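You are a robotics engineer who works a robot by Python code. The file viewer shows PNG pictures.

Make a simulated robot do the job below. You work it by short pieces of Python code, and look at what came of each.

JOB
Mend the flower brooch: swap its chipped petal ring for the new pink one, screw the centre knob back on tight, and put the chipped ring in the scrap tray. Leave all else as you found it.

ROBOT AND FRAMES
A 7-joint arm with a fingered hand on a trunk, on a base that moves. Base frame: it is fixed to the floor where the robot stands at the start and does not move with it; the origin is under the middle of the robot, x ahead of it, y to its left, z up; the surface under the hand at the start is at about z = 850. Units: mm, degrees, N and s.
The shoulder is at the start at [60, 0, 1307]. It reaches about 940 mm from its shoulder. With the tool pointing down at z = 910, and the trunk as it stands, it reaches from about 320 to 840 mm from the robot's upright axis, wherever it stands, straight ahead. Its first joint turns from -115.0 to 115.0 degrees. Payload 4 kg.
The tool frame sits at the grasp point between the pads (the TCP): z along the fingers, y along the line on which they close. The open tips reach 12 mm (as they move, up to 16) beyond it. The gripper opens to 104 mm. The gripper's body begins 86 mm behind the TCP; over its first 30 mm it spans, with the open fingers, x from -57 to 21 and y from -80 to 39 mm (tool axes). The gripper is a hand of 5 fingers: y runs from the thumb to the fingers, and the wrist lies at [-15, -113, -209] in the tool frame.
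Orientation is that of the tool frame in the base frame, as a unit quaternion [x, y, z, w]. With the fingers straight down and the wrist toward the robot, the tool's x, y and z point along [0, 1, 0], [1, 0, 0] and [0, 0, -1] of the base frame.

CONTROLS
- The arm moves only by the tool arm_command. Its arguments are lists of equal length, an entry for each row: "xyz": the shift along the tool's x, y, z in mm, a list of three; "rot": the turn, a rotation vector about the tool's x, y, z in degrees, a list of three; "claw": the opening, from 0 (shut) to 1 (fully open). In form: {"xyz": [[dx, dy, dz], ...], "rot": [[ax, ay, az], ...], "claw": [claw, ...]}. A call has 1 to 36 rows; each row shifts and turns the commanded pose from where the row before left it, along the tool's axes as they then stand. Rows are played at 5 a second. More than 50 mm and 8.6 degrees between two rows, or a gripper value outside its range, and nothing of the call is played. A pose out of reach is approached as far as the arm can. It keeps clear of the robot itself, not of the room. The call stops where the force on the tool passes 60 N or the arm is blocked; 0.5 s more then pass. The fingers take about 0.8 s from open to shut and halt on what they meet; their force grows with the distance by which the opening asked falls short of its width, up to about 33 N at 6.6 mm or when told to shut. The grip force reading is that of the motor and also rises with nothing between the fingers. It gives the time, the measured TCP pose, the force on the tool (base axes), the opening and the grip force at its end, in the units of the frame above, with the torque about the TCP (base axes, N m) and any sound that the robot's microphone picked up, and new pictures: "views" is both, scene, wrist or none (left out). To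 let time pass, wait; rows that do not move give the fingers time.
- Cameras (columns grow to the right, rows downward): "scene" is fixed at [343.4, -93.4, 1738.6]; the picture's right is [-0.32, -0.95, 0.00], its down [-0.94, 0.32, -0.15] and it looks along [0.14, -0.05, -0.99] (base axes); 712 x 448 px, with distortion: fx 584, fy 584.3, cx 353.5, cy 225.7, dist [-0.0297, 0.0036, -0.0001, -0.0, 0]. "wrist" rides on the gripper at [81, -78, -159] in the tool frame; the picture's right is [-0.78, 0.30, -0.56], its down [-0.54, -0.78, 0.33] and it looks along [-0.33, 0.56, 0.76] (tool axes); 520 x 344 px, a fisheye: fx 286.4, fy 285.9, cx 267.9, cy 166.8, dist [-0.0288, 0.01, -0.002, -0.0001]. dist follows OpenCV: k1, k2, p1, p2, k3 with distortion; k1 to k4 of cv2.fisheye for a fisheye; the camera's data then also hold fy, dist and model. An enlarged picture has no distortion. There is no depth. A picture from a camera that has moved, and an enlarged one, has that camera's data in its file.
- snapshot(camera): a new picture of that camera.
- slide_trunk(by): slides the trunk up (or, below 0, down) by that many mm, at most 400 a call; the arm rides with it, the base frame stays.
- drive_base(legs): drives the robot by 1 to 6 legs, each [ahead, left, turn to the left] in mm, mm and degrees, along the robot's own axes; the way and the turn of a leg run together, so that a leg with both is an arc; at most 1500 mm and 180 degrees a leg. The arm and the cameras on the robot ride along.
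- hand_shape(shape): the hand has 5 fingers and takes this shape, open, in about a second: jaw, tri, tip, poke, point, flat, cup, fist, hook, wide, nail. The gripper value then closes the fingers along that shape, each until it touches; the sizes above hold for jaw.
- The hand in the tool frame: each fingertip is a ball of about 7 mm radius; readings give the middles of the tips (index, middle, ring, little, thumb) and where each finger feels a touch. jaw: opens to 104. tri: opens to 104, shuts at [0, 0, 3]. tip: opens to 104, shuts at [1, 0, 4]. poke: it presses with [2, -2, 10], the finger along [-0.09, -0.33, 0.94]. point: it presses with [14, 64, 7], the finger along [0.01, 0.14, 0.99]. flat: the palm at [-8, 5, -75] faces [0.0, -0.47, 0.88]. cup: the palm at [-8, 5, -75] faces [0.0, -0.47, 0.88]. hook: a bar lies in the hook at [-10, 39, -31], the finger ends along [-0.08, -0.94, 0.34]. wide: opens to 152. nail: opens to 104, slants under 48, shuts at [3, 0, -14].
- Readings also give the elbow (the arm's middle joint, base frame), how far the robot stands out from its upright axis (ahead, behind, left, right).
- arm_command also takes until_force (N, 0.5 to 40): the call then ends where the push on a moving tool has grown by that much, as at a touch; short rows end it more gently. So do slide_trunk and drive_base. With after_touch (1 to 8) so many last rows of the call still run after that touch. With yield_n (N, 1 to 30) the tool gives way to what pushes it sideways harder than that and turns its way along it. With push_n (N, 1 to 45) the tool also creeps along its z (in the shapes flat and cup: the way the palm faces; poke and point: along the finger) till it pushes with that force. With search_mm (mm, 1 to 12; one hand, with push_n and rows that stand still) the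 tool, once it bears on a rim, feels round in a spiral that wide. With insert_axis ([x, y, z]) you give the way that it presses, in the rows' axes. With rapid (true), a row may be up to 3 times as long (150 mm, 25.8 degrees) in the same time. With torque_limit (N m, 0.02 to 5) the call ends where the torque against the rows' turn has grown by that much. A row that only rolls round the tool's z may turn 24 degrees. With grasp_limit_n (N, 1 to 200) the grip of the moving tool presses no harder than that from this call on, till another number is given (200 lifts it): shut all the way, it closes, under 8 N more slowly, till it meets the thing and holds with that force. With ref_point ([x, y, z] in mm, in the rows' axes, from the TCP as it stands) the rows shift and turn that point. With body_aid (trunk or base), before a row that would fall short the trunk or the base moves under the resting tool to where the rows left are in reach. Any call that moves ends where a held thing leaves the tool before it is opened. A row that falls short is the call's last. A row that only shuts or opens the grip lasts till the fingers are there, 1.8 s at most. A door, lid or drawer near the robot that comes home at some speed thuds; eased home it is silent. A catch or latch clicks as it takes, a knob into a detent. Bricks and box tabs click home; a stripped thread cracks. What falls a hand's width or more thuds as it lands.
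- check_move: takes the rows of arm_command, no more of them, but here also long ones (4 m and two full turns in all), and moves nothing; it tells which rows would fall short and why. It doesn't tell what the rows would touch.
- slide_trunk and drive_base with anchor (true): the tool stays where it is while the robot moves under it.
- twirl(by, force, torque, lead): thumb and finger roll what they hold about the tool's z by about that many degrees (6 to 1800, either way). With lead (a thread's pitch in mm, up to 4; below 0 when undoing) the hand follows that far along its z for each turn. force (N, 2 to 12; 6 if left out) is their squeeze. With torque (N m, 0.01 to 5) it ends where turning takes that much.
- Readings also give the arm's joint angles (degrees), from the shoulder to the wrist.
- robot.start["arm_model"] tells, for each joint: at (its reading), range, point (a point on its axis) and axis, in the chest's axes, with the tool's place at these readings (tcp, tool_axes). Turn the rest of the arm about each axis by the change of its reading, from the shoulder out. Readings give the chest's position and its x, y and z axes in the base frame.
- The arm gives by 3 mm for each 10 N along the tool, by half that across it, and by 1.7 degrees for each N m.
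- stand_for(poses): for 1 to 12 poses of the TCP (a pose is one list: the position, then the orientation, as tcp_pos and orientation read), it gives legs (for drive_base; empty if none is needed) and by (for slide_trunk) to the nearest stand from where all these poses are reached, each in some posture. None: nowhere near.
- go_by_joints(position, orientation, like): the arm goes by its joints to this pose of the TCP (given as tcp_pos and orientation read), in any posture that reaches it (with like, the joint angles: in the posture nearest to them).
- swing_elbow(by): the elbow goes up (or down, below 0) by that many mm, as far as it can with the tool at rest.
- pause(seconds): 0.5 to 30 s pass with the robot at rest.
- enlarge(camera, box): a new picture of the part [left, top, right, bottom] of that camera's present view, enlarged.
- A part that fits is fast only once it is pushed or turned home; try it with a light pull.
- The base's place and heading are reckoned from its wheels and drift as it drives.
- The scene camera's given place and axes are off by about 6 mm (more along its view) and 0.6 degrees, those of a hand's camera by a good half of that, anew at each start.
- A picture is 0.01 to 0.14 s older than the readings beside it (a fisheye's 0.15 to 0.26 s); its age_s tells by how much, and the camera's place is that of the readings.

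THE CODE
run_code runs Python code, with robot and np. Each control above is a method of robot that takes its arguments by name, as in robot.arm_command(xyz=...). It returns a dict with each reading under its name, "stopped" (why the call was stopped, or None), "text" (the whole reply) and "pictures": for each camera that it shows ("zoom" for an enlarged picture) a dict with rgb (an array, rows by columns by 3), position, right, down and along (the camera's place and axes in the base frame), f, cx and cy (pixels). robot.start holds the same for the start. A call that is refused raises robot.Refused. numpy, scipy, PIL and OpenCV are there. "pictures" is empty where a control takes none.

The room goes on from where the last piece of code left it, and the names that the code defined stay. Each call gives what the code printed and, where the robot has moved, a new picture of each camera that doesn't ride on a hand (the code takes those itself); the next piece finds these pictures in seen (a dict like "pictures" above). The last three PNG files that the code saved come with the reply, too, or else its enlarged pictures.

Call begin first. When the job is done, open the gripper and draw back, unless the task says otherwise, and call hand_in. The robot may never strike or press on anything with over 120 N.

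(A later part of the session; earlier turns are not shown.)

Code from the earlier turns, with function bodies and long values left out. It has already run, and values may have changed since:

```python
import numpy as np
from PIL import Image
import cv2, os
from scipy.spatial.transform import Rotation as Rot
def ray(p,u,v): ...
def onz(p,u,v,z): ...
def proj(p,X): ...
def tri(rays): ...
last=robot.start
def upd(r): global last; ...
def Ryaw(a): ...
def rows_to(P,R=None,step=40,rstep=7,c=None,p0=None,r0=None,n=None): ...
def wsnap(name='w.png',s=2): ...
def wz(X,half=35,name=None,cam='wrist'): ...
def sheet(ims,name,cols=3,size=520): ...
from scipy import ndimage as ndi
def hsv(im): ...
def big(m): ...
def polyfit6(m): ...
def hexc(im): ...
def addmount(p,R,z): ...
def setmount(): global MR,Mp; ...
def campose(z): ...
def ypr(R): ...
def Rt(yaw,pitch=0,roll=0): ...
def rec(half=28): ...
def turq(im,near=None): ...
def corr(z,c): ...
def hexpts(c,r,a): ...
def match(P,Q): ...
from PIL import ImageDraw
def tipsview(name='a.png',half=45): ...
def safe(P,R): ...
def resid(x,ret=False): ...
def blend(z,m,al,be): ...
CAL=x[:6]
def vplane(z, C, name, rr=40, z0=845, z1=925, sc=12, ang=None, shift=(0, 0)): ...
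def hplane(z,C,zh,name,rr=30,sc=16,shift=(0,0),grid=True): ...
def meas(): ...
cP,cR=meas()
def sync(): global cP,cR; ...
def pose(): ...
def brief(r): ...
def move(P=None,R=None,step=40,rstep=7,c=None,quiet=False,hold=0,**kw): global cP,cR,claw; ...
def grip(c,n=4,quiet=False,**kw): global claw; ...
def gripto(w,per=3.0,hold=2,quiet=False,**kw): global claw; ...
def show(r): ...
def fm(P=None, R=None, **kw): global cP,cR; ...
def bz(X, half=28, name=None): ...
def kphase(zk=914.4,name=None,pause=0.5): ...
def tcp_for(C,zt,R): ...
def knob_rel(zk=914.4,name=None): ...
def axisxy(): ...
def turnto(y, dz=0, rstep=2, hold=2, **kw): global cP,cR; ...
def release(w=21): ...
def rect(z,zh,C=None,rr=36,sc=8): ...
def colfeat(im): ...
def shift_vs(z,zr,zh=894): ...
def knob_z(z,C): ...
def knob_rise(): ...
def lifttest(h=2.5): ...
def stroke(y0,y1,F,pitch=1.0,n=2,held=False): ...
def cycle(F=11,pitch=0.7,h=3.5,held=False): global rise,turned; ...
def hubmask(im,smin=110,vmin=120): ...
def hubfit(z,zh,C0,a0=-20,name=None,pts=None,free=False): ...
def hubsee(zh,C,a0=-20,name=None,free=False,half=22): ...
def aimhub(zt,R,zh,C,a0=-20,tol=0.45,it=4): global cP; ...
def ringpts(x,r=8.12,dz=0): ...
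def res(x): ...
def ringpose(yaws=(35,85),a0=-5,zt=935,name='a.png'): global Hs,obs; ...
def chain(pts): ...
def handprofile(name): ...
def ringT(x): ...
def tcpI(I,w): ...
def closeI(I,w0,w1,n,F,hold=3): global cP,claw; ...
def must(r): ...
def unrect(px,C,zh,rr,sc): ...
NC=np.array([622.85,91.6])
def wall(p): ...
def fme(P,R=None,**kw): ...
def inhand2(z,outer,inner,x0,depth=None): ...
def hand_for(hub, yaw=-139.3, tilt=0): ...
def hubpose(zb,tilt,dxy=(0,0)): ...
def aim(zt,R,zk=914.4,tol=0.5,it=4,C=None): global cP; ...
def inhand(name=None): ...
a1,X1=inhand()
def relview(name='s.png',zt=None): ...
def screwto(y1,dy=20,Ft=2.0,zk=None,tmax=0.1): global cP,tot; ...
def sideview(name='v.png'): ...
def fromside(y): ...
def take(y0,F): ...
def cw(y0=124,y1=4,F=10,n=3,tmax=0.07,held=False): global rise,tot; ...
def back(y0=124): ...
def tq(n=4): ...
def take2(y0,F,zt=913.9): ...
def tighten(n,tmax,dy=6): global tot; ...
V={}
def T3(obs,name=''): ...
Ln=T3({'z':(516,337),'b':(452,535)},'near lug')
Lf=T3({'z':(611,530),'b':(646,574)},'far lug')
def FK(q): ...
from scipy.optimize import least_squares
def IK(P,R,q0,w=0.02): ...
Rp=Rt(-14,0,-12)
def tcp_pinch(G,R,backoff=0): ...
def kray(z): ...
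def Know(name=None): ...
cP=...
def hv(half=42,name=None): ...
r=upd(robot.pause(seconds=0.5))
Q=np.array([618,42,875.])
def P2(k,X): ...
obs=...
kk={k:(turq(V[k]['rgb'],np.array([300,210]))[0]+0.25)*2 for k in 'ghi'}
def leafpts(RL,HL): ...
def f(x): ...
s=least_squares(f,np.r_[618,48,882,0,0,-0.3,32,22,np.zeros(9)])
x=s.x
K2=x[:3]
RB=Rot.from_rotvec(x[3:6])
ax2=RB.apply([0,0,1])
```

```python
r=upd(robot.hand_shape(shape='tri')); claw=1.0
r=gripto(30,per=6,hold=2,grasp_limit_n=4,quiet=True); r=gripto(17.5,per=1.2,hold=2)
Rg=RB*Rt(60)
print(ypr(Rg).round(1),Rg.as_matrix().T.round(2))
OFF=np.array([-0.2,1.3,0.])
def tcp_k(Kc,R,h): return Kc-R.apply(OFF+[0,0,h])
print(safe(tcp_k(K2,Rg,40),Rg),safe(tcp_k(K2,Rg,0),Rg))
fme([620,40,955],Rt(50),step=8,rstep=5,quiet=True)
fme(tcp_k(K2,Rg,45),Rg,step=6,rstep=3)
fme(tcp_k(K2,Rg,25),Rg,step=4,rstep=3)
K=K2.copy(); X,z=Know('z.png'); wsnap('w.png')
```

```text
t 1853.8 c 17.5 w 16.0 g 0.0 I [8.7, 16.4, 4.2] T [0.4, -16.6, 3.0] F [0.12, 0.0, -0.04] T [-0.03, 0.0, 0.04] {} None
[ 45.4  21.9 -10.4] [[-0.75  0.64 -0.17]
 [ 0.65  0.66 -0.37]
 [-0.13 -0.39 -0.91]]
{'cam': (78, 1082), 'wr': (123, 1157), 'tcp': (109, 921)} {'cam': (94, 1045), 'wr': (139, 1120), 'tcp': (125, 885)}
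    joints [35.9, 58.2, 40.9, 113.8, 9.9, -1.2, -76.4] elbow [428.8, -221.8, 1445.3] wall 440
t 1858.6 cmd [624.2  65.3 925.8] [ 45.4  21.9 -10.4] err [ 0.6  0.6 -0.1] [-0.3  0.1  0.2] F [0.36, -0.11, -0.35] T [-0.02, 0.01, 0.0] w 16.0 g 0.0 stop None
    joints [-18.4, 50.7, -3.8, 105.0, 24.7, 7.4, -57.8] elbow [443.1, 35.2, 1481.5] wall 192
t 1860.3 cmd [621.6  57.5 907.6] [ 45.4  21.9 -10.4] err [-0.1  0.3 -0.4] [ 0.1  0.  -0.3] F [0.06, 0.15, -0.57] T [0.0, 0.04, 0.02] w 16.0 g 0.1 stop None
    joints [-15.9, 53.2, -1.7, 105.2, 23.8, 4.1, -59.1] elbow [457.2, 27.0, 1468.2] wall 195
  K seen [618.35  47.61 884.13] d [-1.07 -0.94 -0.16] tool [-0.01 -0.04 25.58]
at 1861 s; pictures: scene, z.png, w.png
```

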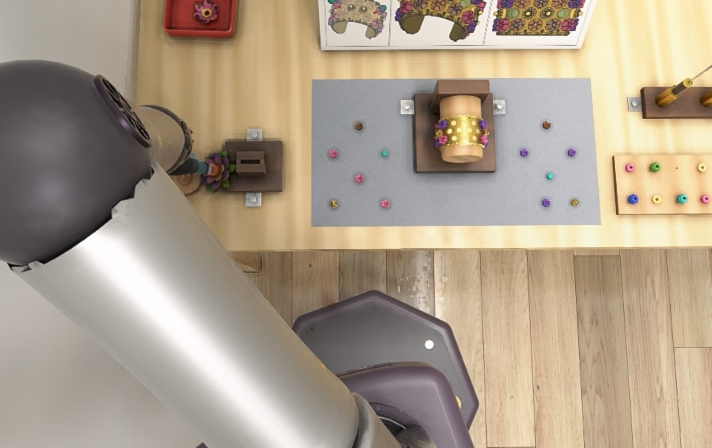

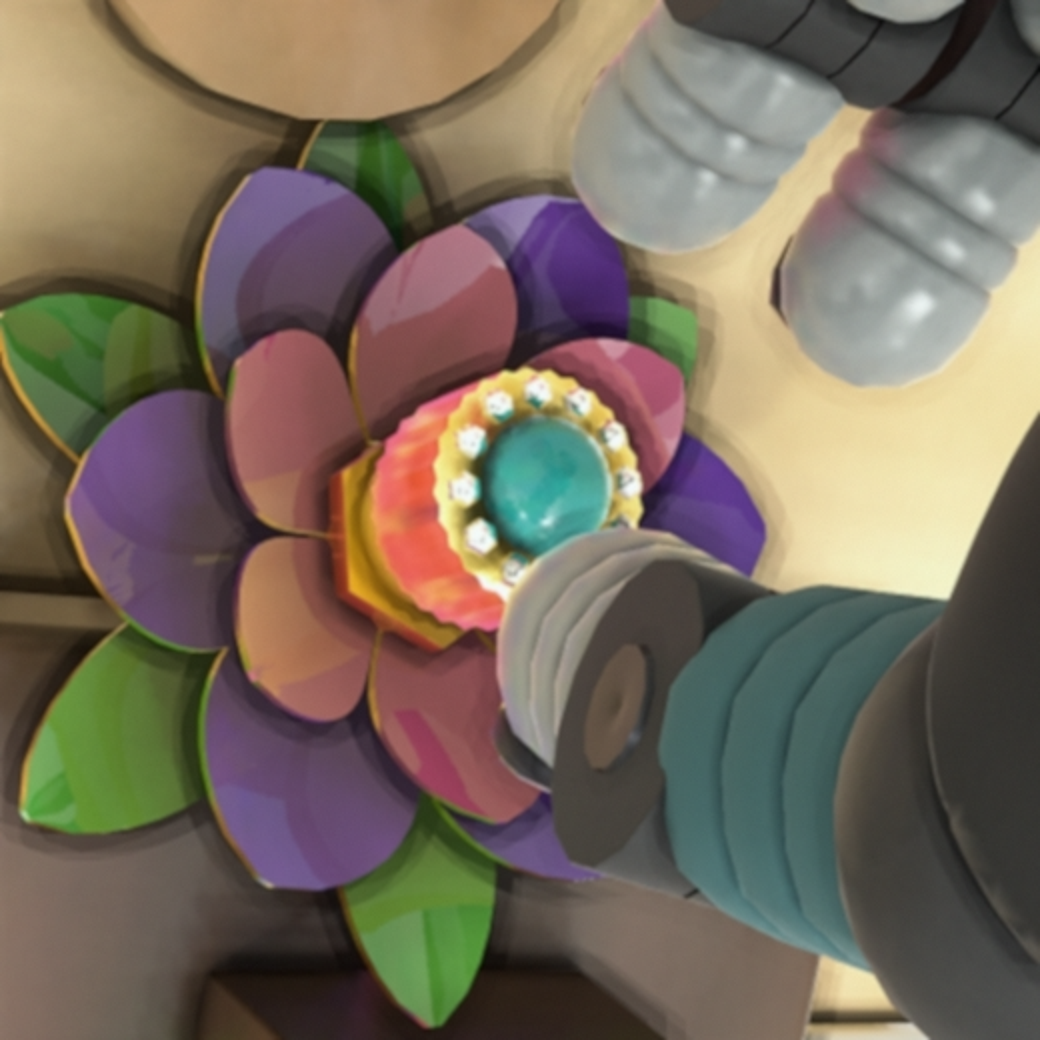

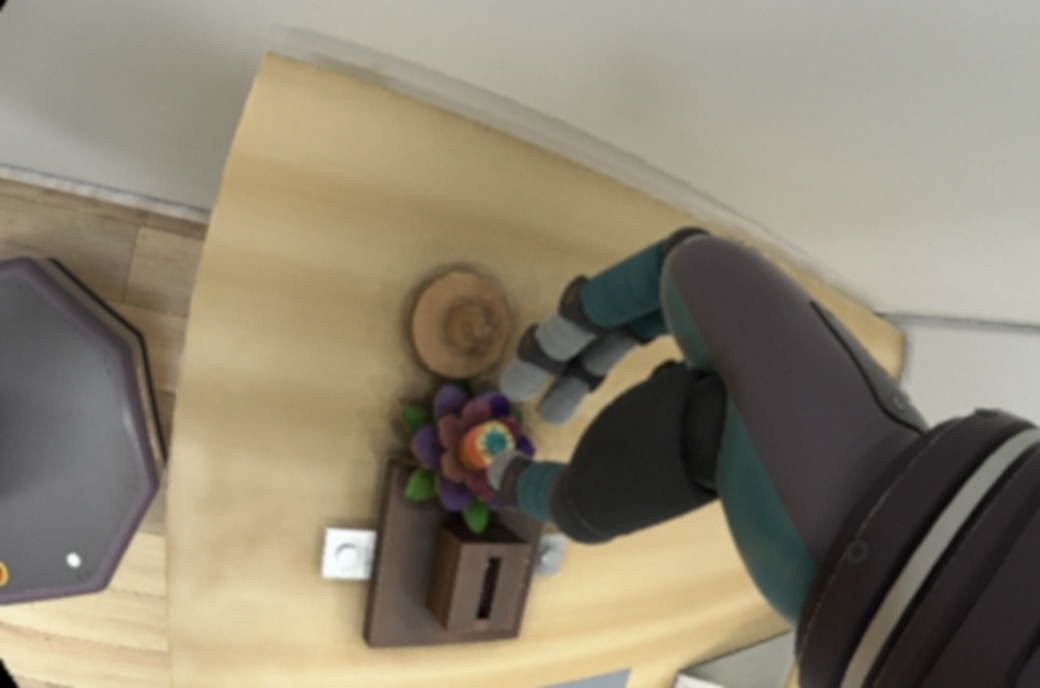

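```python
cP-=(X-K)*0.8
for h in (15,9,4,1):
    r=must(move(tcp_k(K2,Rg,h),Rg,step=2,hold=2,quiet=True)); X,z=Know('z.png'); print(h,last['mean force'],last.get('touch'),round(wall(last['elbow'])))
    if last.get('touch') or np.linalg.norm(X-K)>2: break
    if h>2: cP-=(X-K)*0.6
show(last)
```

```text
K seen [619.48  48.56 884.32] d [0.06 0.   0.03] tool [-0.25  1.33 14.96]
15 [-0.18, -0.09, 0.0] None 199
  K seen [619.27  48.79 884.12] d [-0.16  0.24 -0.17] tool [0.1  1.42 9.09]
9 [0.36, -0.13, 0.24] None 200
  K seen [619.56  48.17 884.51] d [ 0.14 -0.38  0.22] tool [-0.58  1.06  3.93]
4 [0.19, 0.15, -0.69] None 201
  K seen [618.56  48.53 883.81] d [-0.86 -0.02 -0.48] tool [0.51 0.91 1.56]
1 [0.11, 1.0, 1.59] [[13.3, 15.5, 11.8], None, None, None, None] 202
t 1867.6 c 17.5 w 16.0 g 0.1 I [8.5, 15.8, 4.0] T [0.4, -16.6, 3.0] F [0.11, 1.0, 1.59] T [-0.01, 0.01, 0.01] {'touch': [[13.3, 15.5, 11.8], None, None, None, None]} None
at 1868 s; pictures: scene, z.png
```

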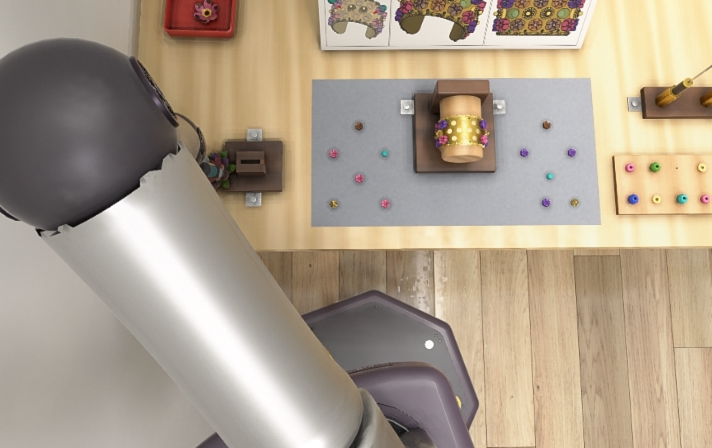

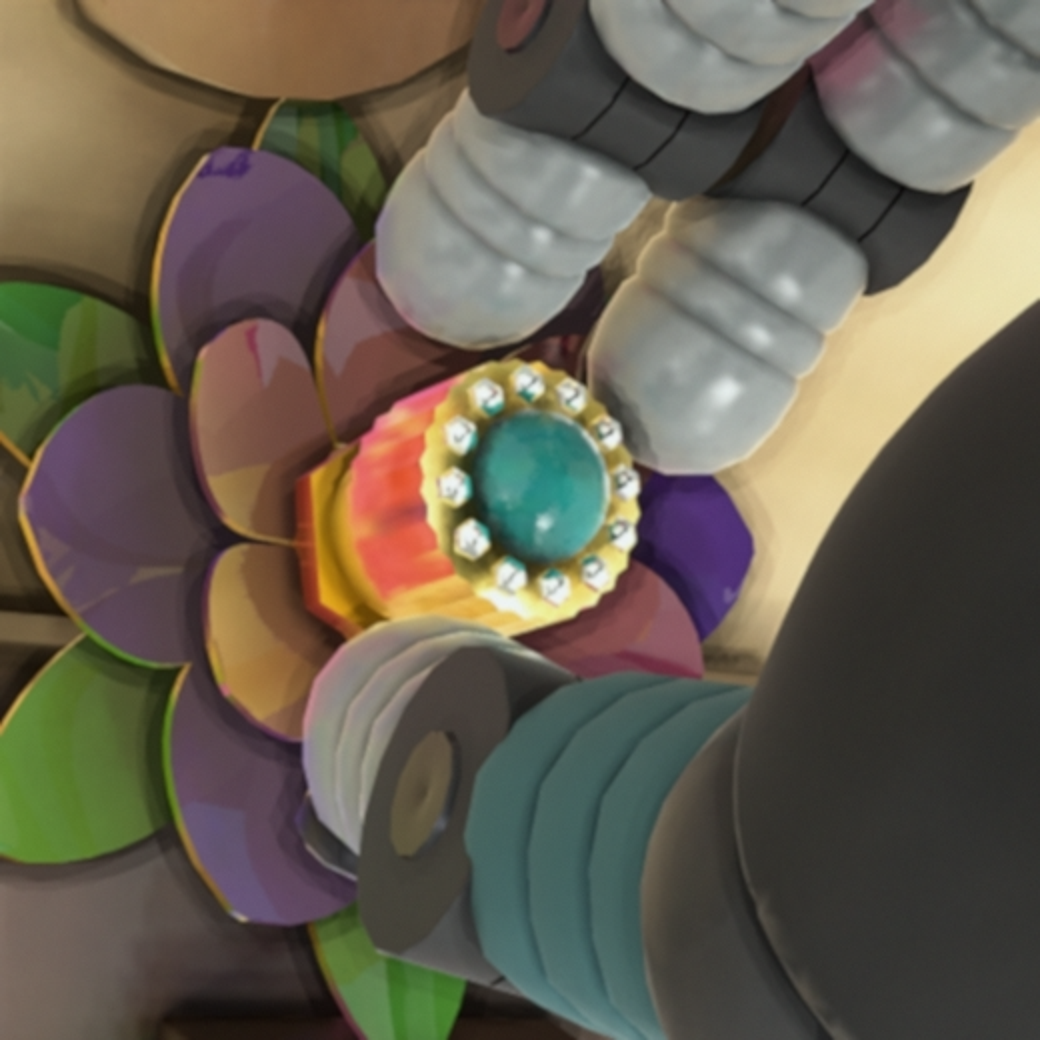

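```python
r=gripto(13.5,per=1.0,hold=2,grasp_limit_n=3); X,z=Know()
r=must(move(cP+Rg.apply([0.3,0,1.6]),Rg,step=0.6,hold=2,quiet=True)); show(r); X,z=Know()
r=gripto(7,per=1.2,hold=2,grasp_limit_n=6)
r=gripto(0,per=2,hold=4,grasp_limit_n=10); X,z=Know('z.png'); show(last)
```

```text
t 1869.0 c 13.5 w 17.1 g 2.6 I [8.5, 15.4, 3.2] T [0.8, -13.1, 1.9] F [-0.06, -0.45, 1.16] T [-0.02, -0.02, 0.01] {'touch': [[12.0, 14.9, 10.3], [-4.9, 9.1, 4.3], None, None, [-1.2, -7.0, 2.0]]} None
  K seen [619.62  48.73 884.34] d [0.2  0.18 0.05] tool [-0.24  1.53  0.86]
t 1870.6 c 13.5 w 17.1 g 2.9 I [8.5, 15.4, 3.2] T [0.8, -13.1, 1.9] F [0.25, 0.23, 3.39] T [0.03, -0.03, 0.03] {'touch': [[11.3, 15.1, 11.6], [-4.5, 9.5, 4.3], None, None, [-0.6, -7.2, 2.1]]} None
  K seen [618.91  48.71 883.94] d [-0.51  0.16 -0.35] tool [ 0.04  1.21 -0.27]
t 1873.0 c 7.0 w 15.7 g 6.2 I [8.1, 13.9, 3.3] T [0.6, -12.4, 2.1] F [0.03, -0.47, 3.64] T [-0.02, 0.02, -0.02] {'touch': [None, [-5.1, 10.2, 3.1], None, None, [-0.6, -8.3, 5.2]]} None
t 1874.8 c 0.0 w 15.4 g 10.1 I [8.2, 13.0, 4.2] T [-0.1, -11.2, 2.3] F [-0.36, -1.34, 3.09] T [-0.04, 0.01, 0.0] {'touch': [[3.5, 8.8, 3.4], [-5.8, 9.2, 2.8], None, None, [-1.1, -6.4, 3.2]]} None
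  K seen [619.81  49.66 884.12] d [ 0.39  1.11 -0.17] tool [-0.05  2.35 -0.92]
t 1875.3 c 0.0 w 15.4 g 10.4 I [8.2, 13.0, 4.2] T [-0.1, -11.2, 2.3] F [-0.66, -1.62, 3.14] T [-0.04, -0.03, 0.0] {'touch': [[4.0, 9.4, 2.8], [-6.0, 10.1, 3.2], None, None, [-1.0, -5.2, 2.6]]} None
at 1875 s; pictures: scene, z.png
```

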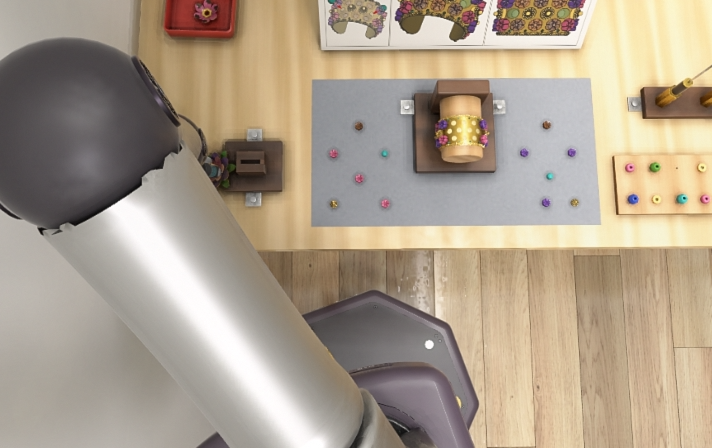

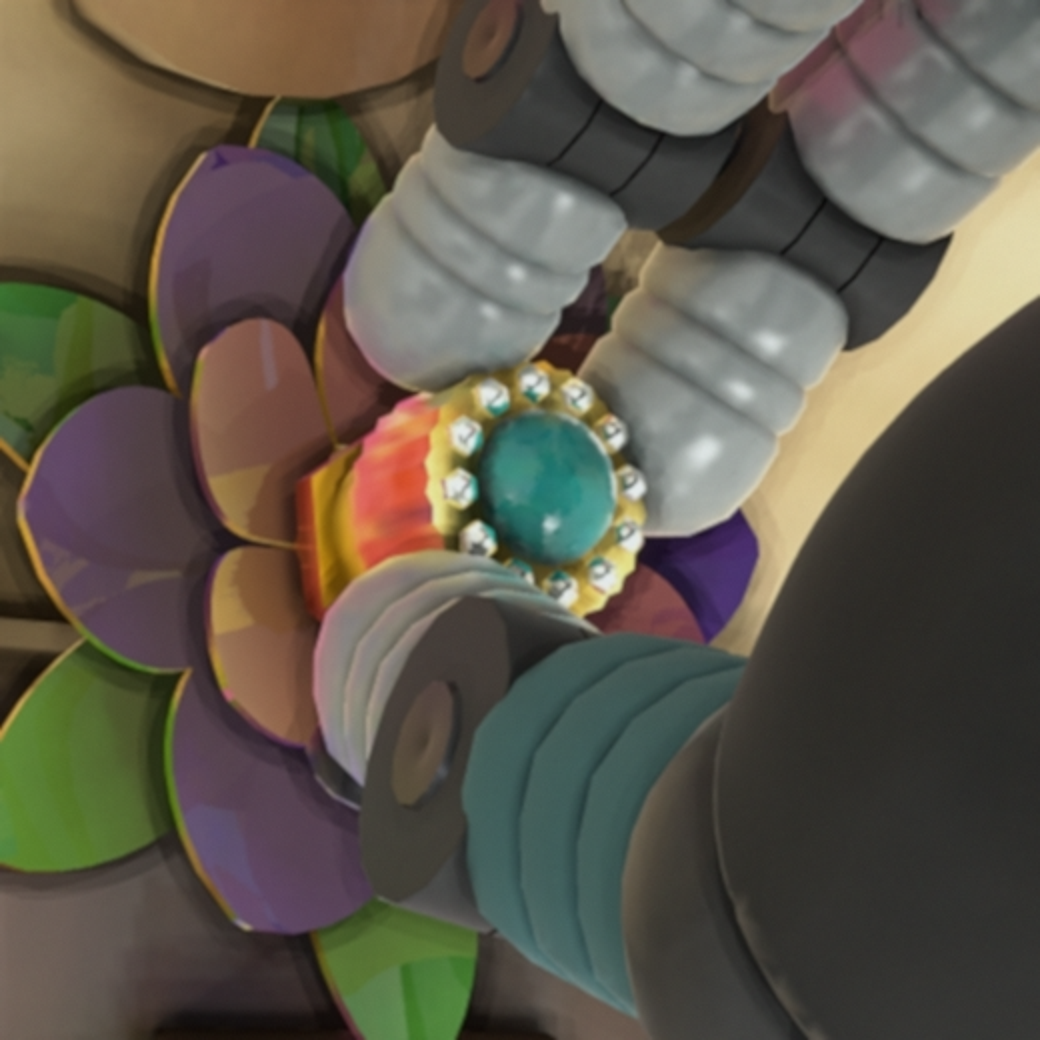

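```python
b0,_=inhand()
r=must(move(cP+Rg.apply([0,0,-2]),Rg,step=0.7,hold=2,quiet=True)); show(r); b1,_=inhand()
r=must(move(cP+[0,0,3],Rg,step=1,hold=2,quiet=True)); show(r); b2,_=inhand()
upd(robot.pause(seconds=4)); show(last); b3,_=inhand()
sheet([a1,b0,b1,b2,b3],'s.png',cols=3)
```

```text
turq px [305.1 254.5] X [619.88  49.59 883.95] tool [-0.12  2.41 -0.74] [[4.4, 9.5, 2.9], [-5.9, 8.9, 2.9], None, None, [-0.7, -6.0, 3.1]]
t 1877.0 c 0.0 w 15.1 g 9.9 I [8.3, 12.7, 3.8] T [-0.1, -11.2, 2.3] F [-0.44, -1.79, 1.53] T [-0.06, 0.01, 0.0] {'touch': [[4.2, 8.8, 3.1], [-5.8, 8.6, 2.7], None, None, [-1.4, -4.5, 1.8]]} None
  turq px [300.4 251.8] X [619.62  50.78 885.77] tool [ 0.53  2.35 -0.84] [[3.1, 8.7, 2.8], [-4.9, 9.8, 2.7], None, None, [-1.3, -4.7, 1.6]]
t 1878.6 c 0.0 w 15.0 g 9.9 I [8.3, 12.7, 3.8] T [-0.2, -9.6, 2.0] F [0.14, -0.57, -0.79] T [-0.03, -0.02, 0.01] {'touch': [[5.2, 9.9, 2.9], [-5.2, 10.2, 3.0], None, None, [-0.7, -5.2, 2.3]]} None
  turq px [298.7 247.4] X [619.47  51.27 888.77] tool [ 0.97  2.58 -1.01] [[4.0, 10.4, 2.9], [-4.8, 9.8, 3.1], None, None, [-0.9, -5.3, 2.5]]
t 1883.1 c 0.0 w 15.4 g 9.7 I [8.3, 12.7, 3.8] T [0.6, -10.3, 1.7] F [0.05, -0.47, -0.64] T [0.0, 0.03, -0.01] {'touch': [[4.1, 10.1, 3.6], [-5.9, 10.0, 2.5], None, None, [-1.2, -5.0, 2.1]]} None
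  turq px [300.9 249.8] X [619.7   50.97 888.77] tool [ 0.6   2.52 -0.92] [[4.4, 9.1, 3.2], [-5.8, 9.7, 2.4], None, None, [-1.3, -4.8, 2.1]]
at 1884 s; pictures: scene, s.png
```

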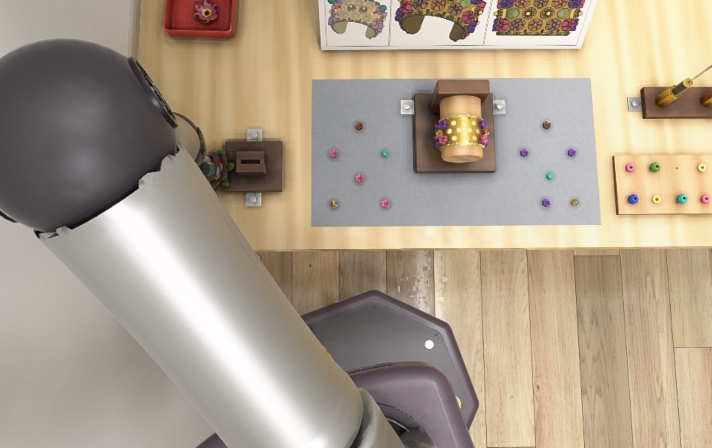

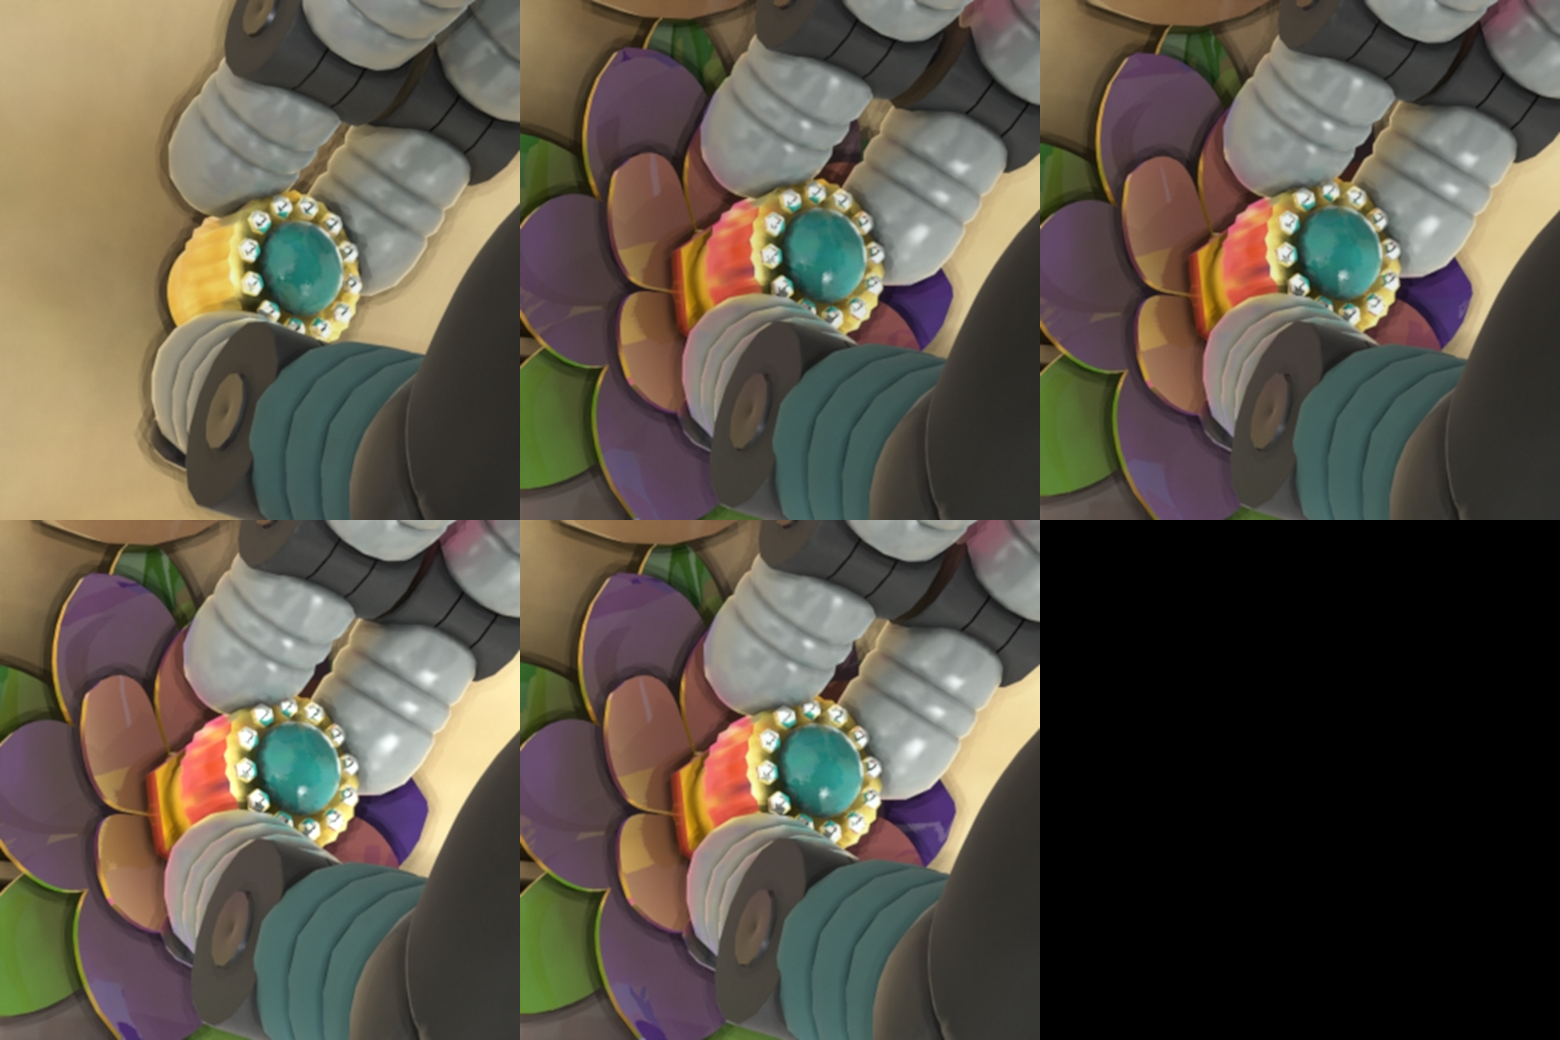

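```python
def chk():
    t=last.get('touch'); print('     ',last['mean force'],last['width'],t)
    if not t or t[0] is None or t[1] is None or t[4] is None: raise Exception('grip changed')
fme(cP+[0.3,1,6],Rg,step=2,quiet=True); chk()
fme(cP+[0.7,2,12],Rg,step=3,quiet=True); chk()
Rm_=Rot.from_rotvec(0.5*(Rt(47)*Rg.inv()).as_rotvec())*Rg
fme(cP+[0,0,10],Rm_,step=3,rstep=2.5,quiet=True); chk()
fme([cP[0]-2,cP[1]-6,927],Rt(47),step=3,rstep=2.5); chk()
b4,_=inhand()
z=bz(cP+[0,0,-15],48,'z.png')
```

```text
joints [-13.3, 54.7, 0.2, 105.7, 22.6, 1.8, -59.8] elbow [467.0, 14.8, 1463.5] wall 204
      [-0.3, -0.05, -0.18] 14.5 [[3.7, 10.0, 2.5], [-6.6, 9.8, 3.1], None, None, [-1.2, -5.0, 2.8]]
    joints [-14.7, 53.0, -1.1, 106.0, 23.1, 3.5, -58.9] elbow [458.1, 22.5, 1468.5] wall 199
      [-0.12, -0.45, -0.92] 14.5 [[3.5, 10.3, 3.0], [-6.0, 10.3, 3.1], None, None, [-0.8, -5.2, 2.1]]
    joints [11.0, 54.1, 21.6, 110.6, 15.6, -4.1, -65.7] elbow [465.9, -102.8, 1464.1] wall 316
      [-0.08, 0.14, 0.11] 14.6 [[4.0, 9.7, 3.6], [-5.9, 10.4, 3.3], None, None, [-1.3, -5.3, 2.2]]
t 1889.5 cmd [617.3  45.2 927. ] [47.  0.  0.] err [-0.7 -0.2 -1. ] [-0.1 -0.1  0.2] F [-0.45, 0.34, -0.25] T [0.01, 0.01, 0.0] w 14.4 g 9.6 stop None
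    joints [34.8, 62.8, 40.0, 113.9, 10.3, -7.3, -76.4] elbow [441.8, -227.1, 1419.7] wall 441
      [-0.45, 0.34, -0.25] 14.4 [[5.4, 9.7, 3.2], [-5.3, 10.7, 3.4], None, None, [-0.6, -4.6, 2.3]]
  turq px [295.3 249.6] X [618.63  47.65 926.55] tool [0.63 2.8  0.2 ] [[5.3, 9.9, 3.5], [-6.1, 10.5, 3.2], None, None, [-0.9, -4.6, 1.8]]
at 1890 s; pictures: scene, z.png
```

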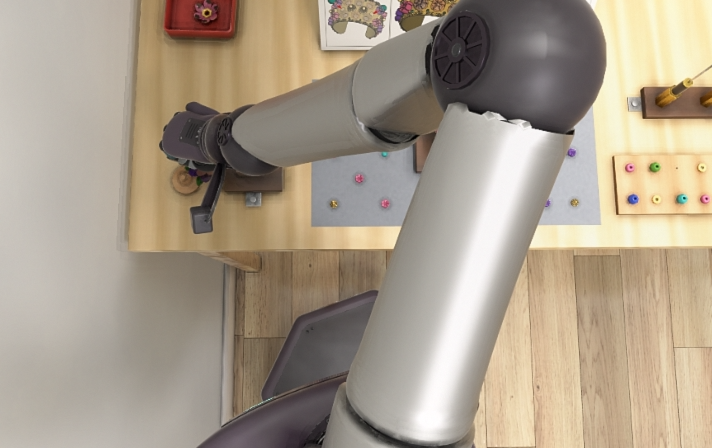

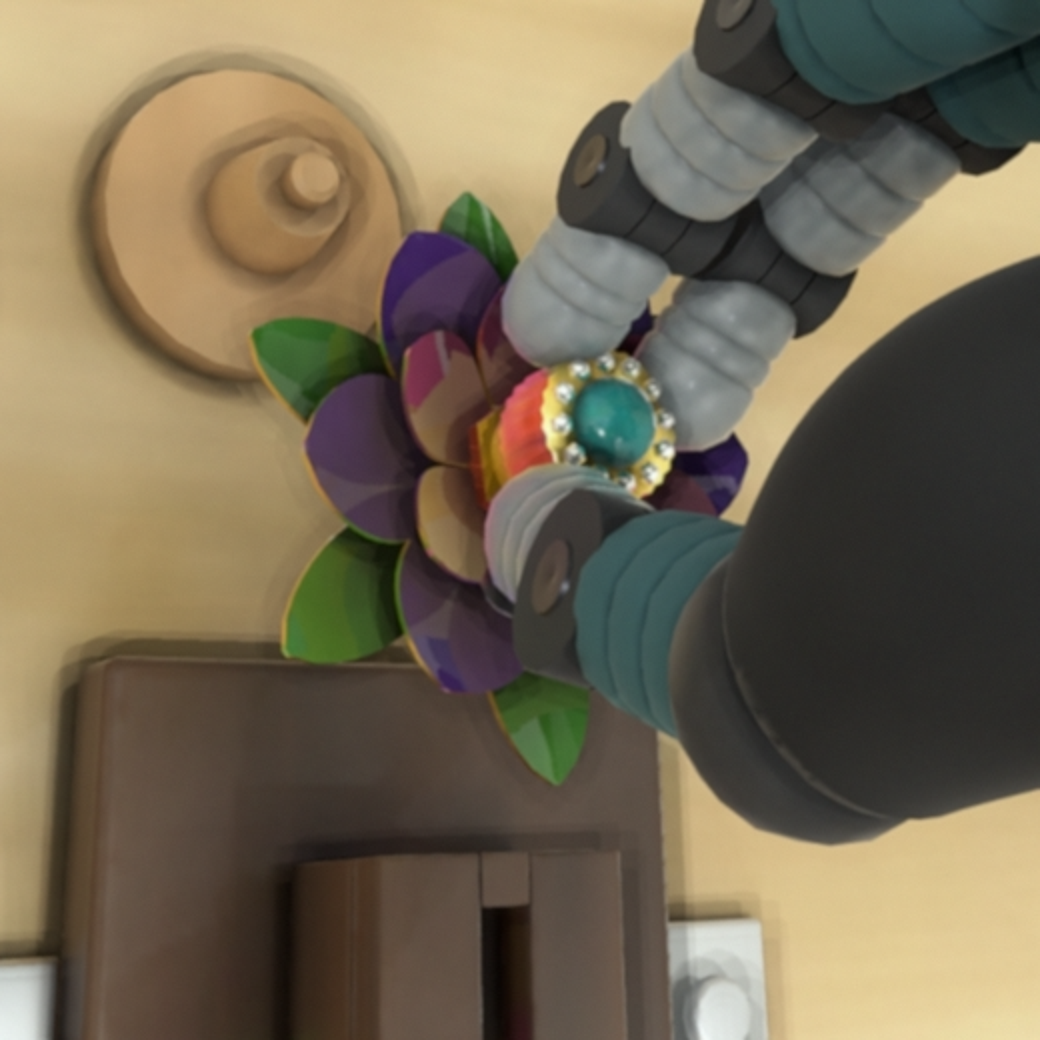

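```python
RL,HL=34.0,22.82
def leaftips(z,Kc,Rb):
    q=corr(z,CAL); h=hsv(z['rgb']); m=(h[...,0]>35)&(h[...,0]<75)&(h[...,1]>60)&(h[...,2]>35)
    m=ndi.binary_opening(m,iterations=1)
    L=Rb.apply(leafpts(RL,HL))+Kc; L2=Rb.apply(leafpts(RL-5,HL+1.0))+Kc; out={}
    ys,xs=np.nonzero(m); Pm=np.c_[xs,ys]
    for i in range(6):
        u=np.array(proj(q,L[i])); d=u-np.array(proj(q,L2[i])); d/=np.linalg.norm(d)
        s=Pm[np.linalg.norm(Pm-u,axis=1)<16]
        if len(s)<25: continue
        t=(s-u)@d; out[i]=s[t>t.max()-1.5].mean(0)+d*2.0
    return out
def bfit(z,Kc,Rb,tips,name=None,ktool=None):
    q=corr(z,CAL); c,_=turq(z['rgb'],np.array(proj(q,Kc)))
    def f(x):
        R_=Rot.from_rotvec(x[3:6])*Rb; L=R_.apply(leafpts(RL,HL))+x[:3]
        e=list((np.array(proj(q,x[:3]))-c)/1.0)
        for i,uv in tips.items(): e+=list((np.array(proj(q,L[i]))-uv)/1.5)
        if ktool is not None: e+=list((cR.inv().apply(x[:3]-cP)-ktool)/0.6)
        return np.array(e)
    s=least_squares(f,np.r_[Kc,0,0,0]); R_=Rot.from_rotvec(s.x[3:6])*Rb; Kn=s.x[:3]
    print('  K',Kn.round(2),'ypr',R_.as_euler('ZYX',degrees=True).round(1),'tool',cR.inv().apply(Kn-cP).round(2),'rms',np.sqrt(np.mean(s.fun**2)).round(2),list(tips))
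    return Kn,R_
tips={2:(467,193),3:(252,332),4:(283,655),5:(557,785)}; tips={k:np.array(v)/2-.25 for k,v in tips.items()}
K0=cP+cR.apply([0,2.6,0]); Rb0=Rot.from_euler('z',-13,degrees=True)
Kn,Rn=bfit(z,K0,Rb0,tips)
Kn,Rn=bfit(z,K0,Rb0,tips,ktool=np.array([-0.3,2.7,0]))
t2=leaftips(z,Kn,Rn); print({k:(v*2).round(0) for k,v in t2.items()})
# slot
for nm,ob in [('left near',{'i':(337,722),'h':(689,818),'g':(912,597)}),('left far',{'i':(372,768),'h':(739,813),'g':(931,555)})]: T3(ob,nm)
qi=corr(V['i'],CAL)
S4=np.array([onz(qi,u/2-.25,v/2-.25,886.3) for u,v in [(337,722),(372,768),(73,928),(104,980)]]); print(S4.round(1),S4.mean(0),np.linalg.norm(S4[0]-S4[2]),np.linalg.norm(S4[0]-S4[1]),np.linalg.norm(S4[2]-S4[3]))
d=S4[0]+S4[1]-S4[2]-S4[3]; print(np.degrees(np.arctan2(d[1],d[0])))
for k,ob in (('z',[(488,345),(592,560)]),):
    pass
print('lug sep',np.linalg.norm(Ln-Lf))
```

```text
K [619.45  47.83 925.47] ypr [-12.2  -1.7  -3.4] tool [0.16 3.49 1.28] rms 0.47 [2, 3, 4, 5]
  K [618.99  47.75 926.25] ypr [-12.2  -1.8  -3.3] tool [0.44 3.12 0.5 ] rms 0.67 [2, 3, 4, 5]
{2: array([466., 191.]), 3: array([251., 329.]), 4: array([283., 653.]), 5: array([558., 786.])}
left near [609.8   1.1 885.1] [0.9  0.25 0.76]
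left far [615.2  -0.8 885.5] [0.71 0.23 0.6 ]
[[608.5   0.6 886.3]
 [614.3  -0.9 886.3]
 [599.  -27.6 886.3]
 [604.3 -29.7 886.3]] [606.52995416 -14.39314343 886.3       ] 29.86312984746852 5.975534864452039 5.660278022633853
71.0305770192335
lug sep 25.029651487742544
at 1890 s; pictures: none, as the robot has not moved
```

```python
Kt=cR.inv().apply(Kn-cP); Rrel=cR.inv()*Rn
Rdes=Rot.from_euler('z',71.2,degrees=True)
SC=np.array([606.7,-14.4,886.3])
def pose_for(pin,Rb):
    Rh=Rb*Rrel.inv(); return np.array(pin)+Rb.apply([0,0,31.3])-Rh.apply(Kt),Rh
P1,R1=pose_for([612,12,898],Rot.from_euler('z',30,degrees=True))
fme(P1,R1,step=4,rstep=3.5); chk()
P2_,R2=pose_for([SC[0],SC[1],897],Rdes)
fme(P2_,R2,step=4,rstep=3.5); chk()
def see(name='z.png',half=46):
    global Kt,Rrel
    upd(robot.pause(seconds=0.5)); z=bz([SC[0],SC[1],cP[2]-25],half)
    K0=cP+cR.apply(Kt); Rb0=cR*Rrel
    tips=leaftips(z,K0,Rb0)
    Kn,Rn=bfit(z,K0,Rb0,tips,ktool=Kt)
    I=Image.fromarray(z['rgb']).resize((1040,1040),Image.BICUBIC); D=ImageDraw.Draw(I); q=corr(z,CAL)
    for uv in tips.values(): u,v=(uv+.25)*2; D.ellipse([u-3,v-3,u+3,v+3],outline='red')
    for hx,hy in ((15.2,2.9),(21.2,15.4)):
        pts=[tuple((np.array(proj(q,SC+Rdes.apply([a*hx,b*hy,0])))+.25)*2) for a,b in ((1,1),(1,-1),(-1,-1),(-1,1),(1,1))]
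        D.line(pts,fill='cyan')
    if name: I.save(name)
    pin=Kn+Rn.apply([0,0,-31.3]); print('  pin',pin.round(2))
    return z,Kn,Rn
z,Kn,Rn=see()
```

```text
t 1893.1 cmd [612.4   8.9 929.7] [89.2 -1.9  3.2] err [-0.1  0.2  0. ] [ 0.1 -0.2 -0.2] F [-0.4, -0.5, -0.64] T [0.02, -0.02, 0.01] w 14.4 g 9.4 stop None
    joints [41.0, 69.9, 44.6, 96.0, -7.7, 37.0, -97.8] elbow [436.3, -262.8, 1378.9] wall 477
      [-0.4, -0.5, -0.64] 14.4 [[4.6, 9.9, 3.0], [-6.8, 9.9, 2.9], None, None, [-1.1, -5.4, 2.2]]
t 1896.0 cmd [609.1 -16.5 928.7] [130.4  -1.9   3.2] err [-0.7 -0.3  1. ] [-0.4 -0.2  0.1] F [-0.22, -0.08, -1.12] T [0.04, 0.02, 0.01] w 14.4 g 9.9 stop None
    joints [33.1, 74.6, 45.4, 80.4, -19.9, 68.2, -119.9] elbow [471.0, -231.5, 1350.9] wall 436
      [-0.22, -0.08, -1.12] 14.4 [[5.5, 9.7, 3.5], [-5.7, 10.5, 3.2], None, None, [-1.1, -4.9, 1.3]]
  K [606.31 -14.4  928.72] ypr [71.1  0.2 -0.1] tool [0.57 3.31 0.36] rms 0.6 [2, 3, 4, 5]
  pin [606.3  -14.52 897.42]
at 1897 s; pictures: scene, z.png
```

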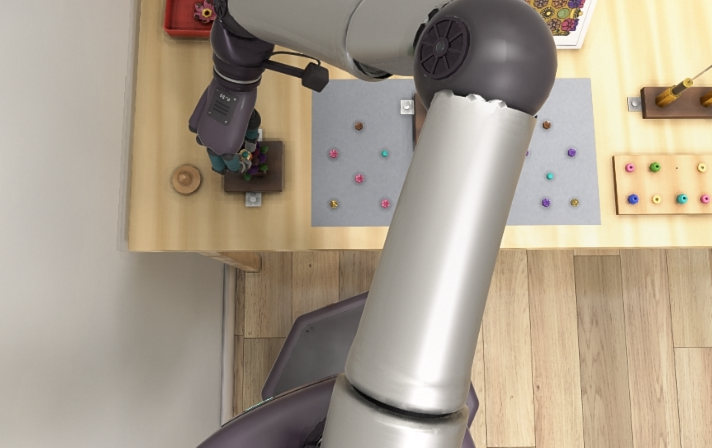

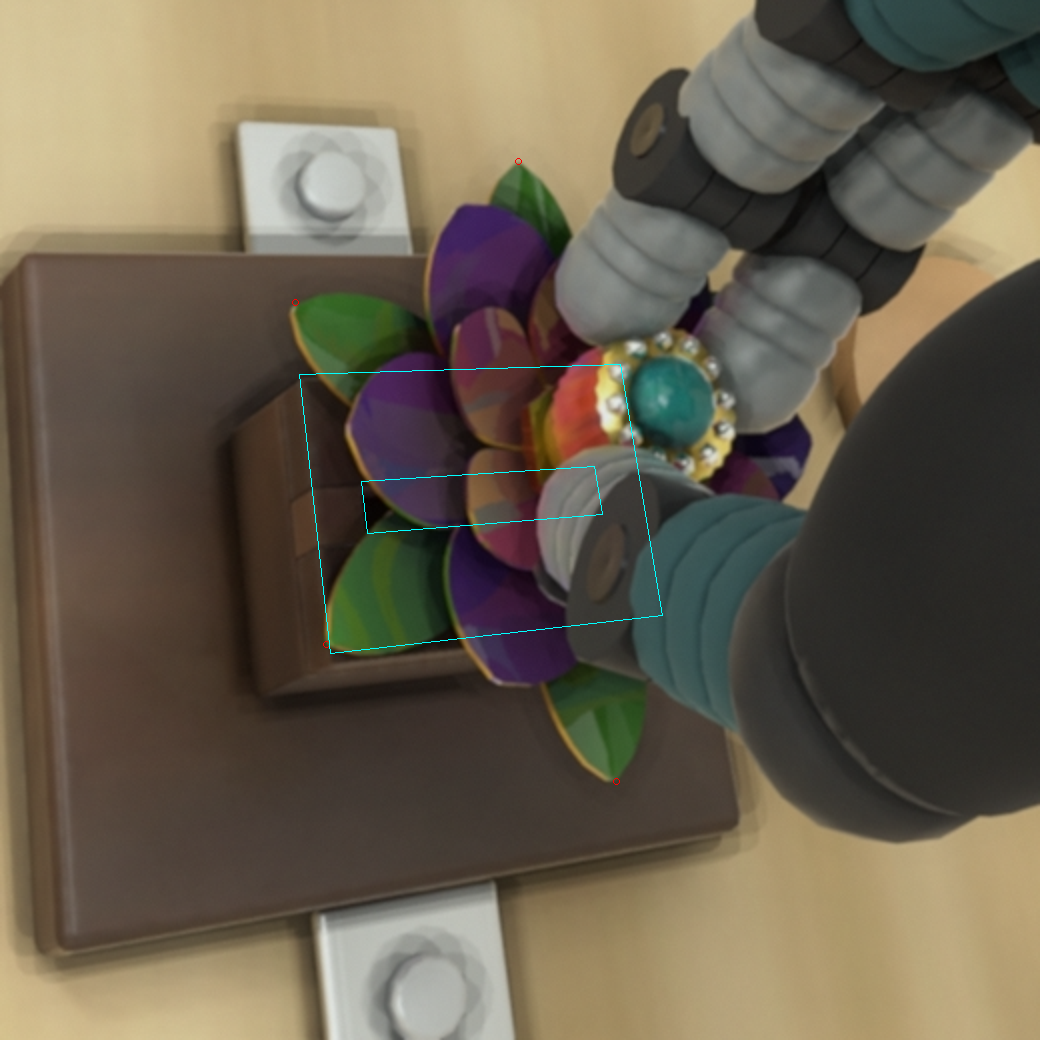

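```python
def slotview(z,name='s.png',zh=886.3,sc=18):
    q=corr(z,CAL); a=np.arange(-32*sc,20*sc)/sc; b=-np.arange(-20*sc,20*sc)/sc
    X=np.array([SC[0],SC[1],zh])+a[None,:,None]*Rdes.apply([1,0,0])+b[:,None,None]*Rdes.apply([0,1,0])-q['position']
    u=q['f']*(X@q['right'])/(X@q['along'])+q['cx']; v=q['f']*(X@q['down'])/(X@q['along'])+q['cy']
    im=cv2.remap(z['rgb'],u.astype('f4'),v.astype('f4'),cv2.INTER_CUBIC).astype('f4')
    I=Image.fromarray(np.clip(im*2.4,0,255).astype('u1')); D=ImageDraw.Draw(I,'RGBA')
    for hx,hy in ((15.2,2.9),(21.2,15.4)): D.rectangle([(32-hx)*sc,(20-hy)*sc,(32+hx)*sc,(20+hy)*sc],outline=(0,255,255,200))
    I.save(name)
r=must(move(cP+[0,0,-5.5],R2,step=2,hold=2)); chk()
z,Kn,Rn=see(half=38); slotview(z)
```

```text
t 1897.8 cmd [608.9 -16.5 923.4] [130.4  -1.9   3.2] err [ 0.1 -0.2 -0.8] [-0.1  0.  -0.1] F [-0.03, -0.52, -0.92] T [0.01, 0.0, 0.0] w 14.4 g 9.9 stop None
      [-0.03, -0.52, -0.92] 14.4 [[5.2, 9.9, 3.3], [-5.3, 10.1, 2.9], None, None, [-0.9, -4.6, 1.7]]
  K [606.38 -14.55 923.11] ypr [71.3 -0.2  0.1] tool [0.6  3.14 0.46] rms 0.54 [2, 3, 4, 5]
  pin [606.38 -14.46 891.81]
at 1898 s; pictures: scene, z.png, s.png
```

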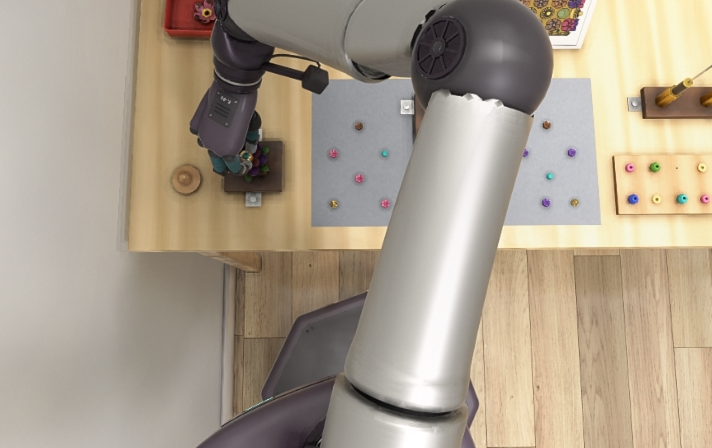

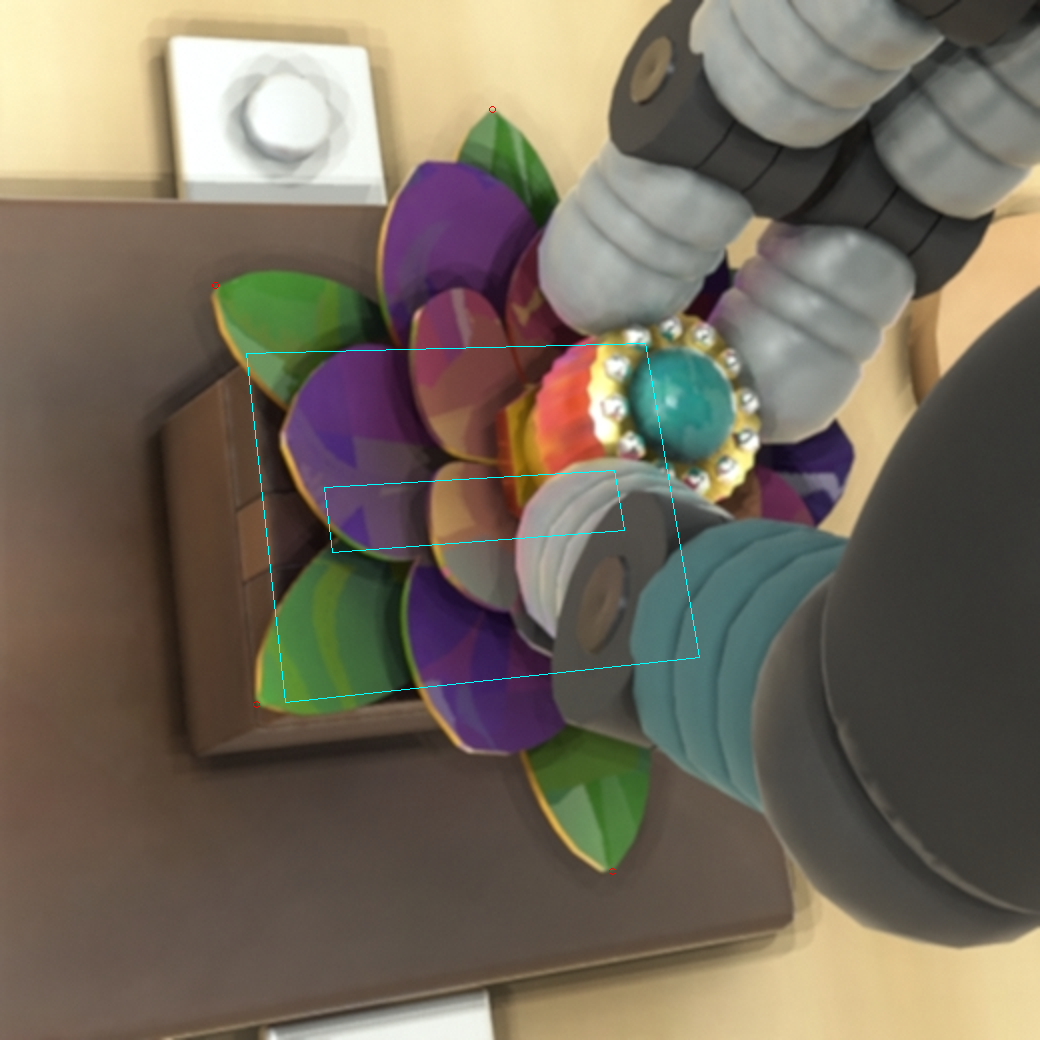

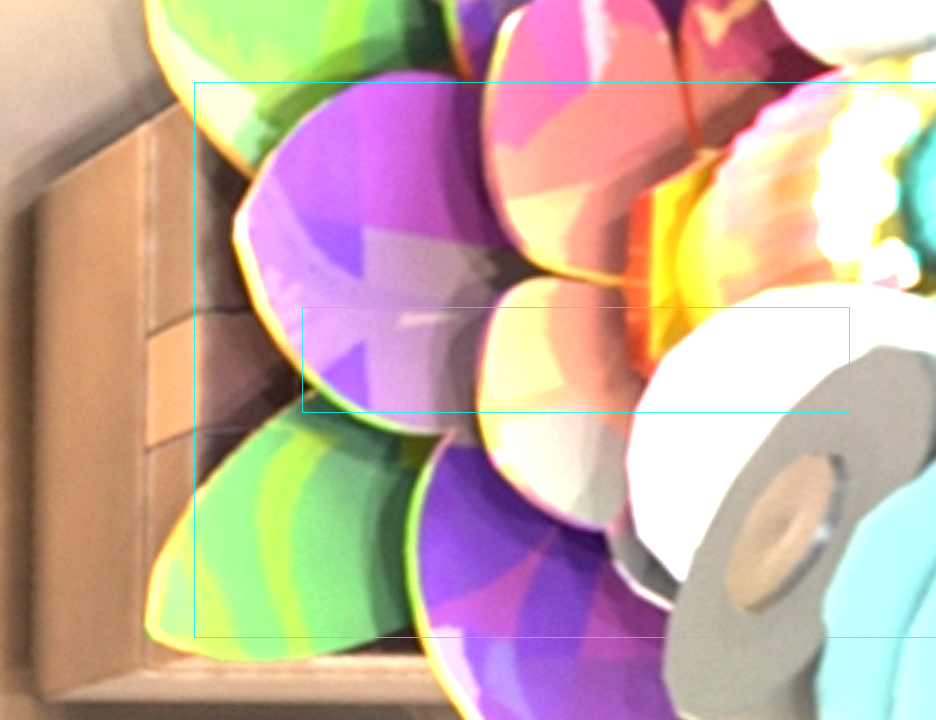

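```python
r=must(move(cP+[0.84,-0.12,-1.5],R2,step=1,hold=2,quiet=True))
z,Kn,Rn=see(None,38)
for i in range(12):
    r=must(move(cP+[0,0,-0.8],R2,step=0.8,hold=3,quiet=True)); F=r['mean force']; print(round(cP[2],1),F,r['wrist_torque'],r.get('sound',''))
    if F[2]>1.2: break
z,Kn,Rn=see(half=38); slotview(z); chk()
```

```text
K [607.25 -14.64 921.66] ypr [71.2  0.  -0.1] tool [0.57 3.16 0.41] rms 0.65 [2, 3, 4, 5]
  pin [607.28 -14.67 890.36]
921.1 [-0.13, -0.03, -0.81] [0.02, -0.01, 0.0] 
920.3 [-0.06, -0.13, -0.66] [0.0, 0.01, 0.02] 
919.5 [0.35, -0.23, -0.35] [-0.01, 0.0, 0.01] 
918.7 [0.51, -0.31, -0.78] [-0.02, 0.02, 0.0] 
917.9 [0.49, 0.16, -0.77] [-0.04, -0.02, 0.0] 
917.1 [0.41, -0.15, -0.83] [-0.04, 0.01, 0.0] 
916.3 [-0.17, -0.37, -0.6] [0.02, 0.01, 0.0] 
915.5 [0.2, 0.21, -0.5] [0.01, 0.01, -0.02] 
914.7 [-0.08, -0.23, -0.26] [-0.02, 0.02, 0.01] 
913.9 [-0.03, 0.55, 0.8] [0.01, -0.02, 0.01] 
913.1 [-0.13, -0.31, 3.14] [-0.05, -0.01, 0.02] 
  K [607.19 -14.54 913.15] ypr [72.  -1.  -0.5] tool [0.56 3.28 0.12] rms 0.7 [2, 3, 4, 5]
  pin [607.61 -14.1  881.86]
      [-0.43, -0.15, 3.82] 14.0 [[4.0, 10.2, 3.9], [-5.0, 10.3, 2.9], None, None, [-1.5, -5.1, 3.1]]
at 1910 s; pictures: scene, z.png, s.png
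```

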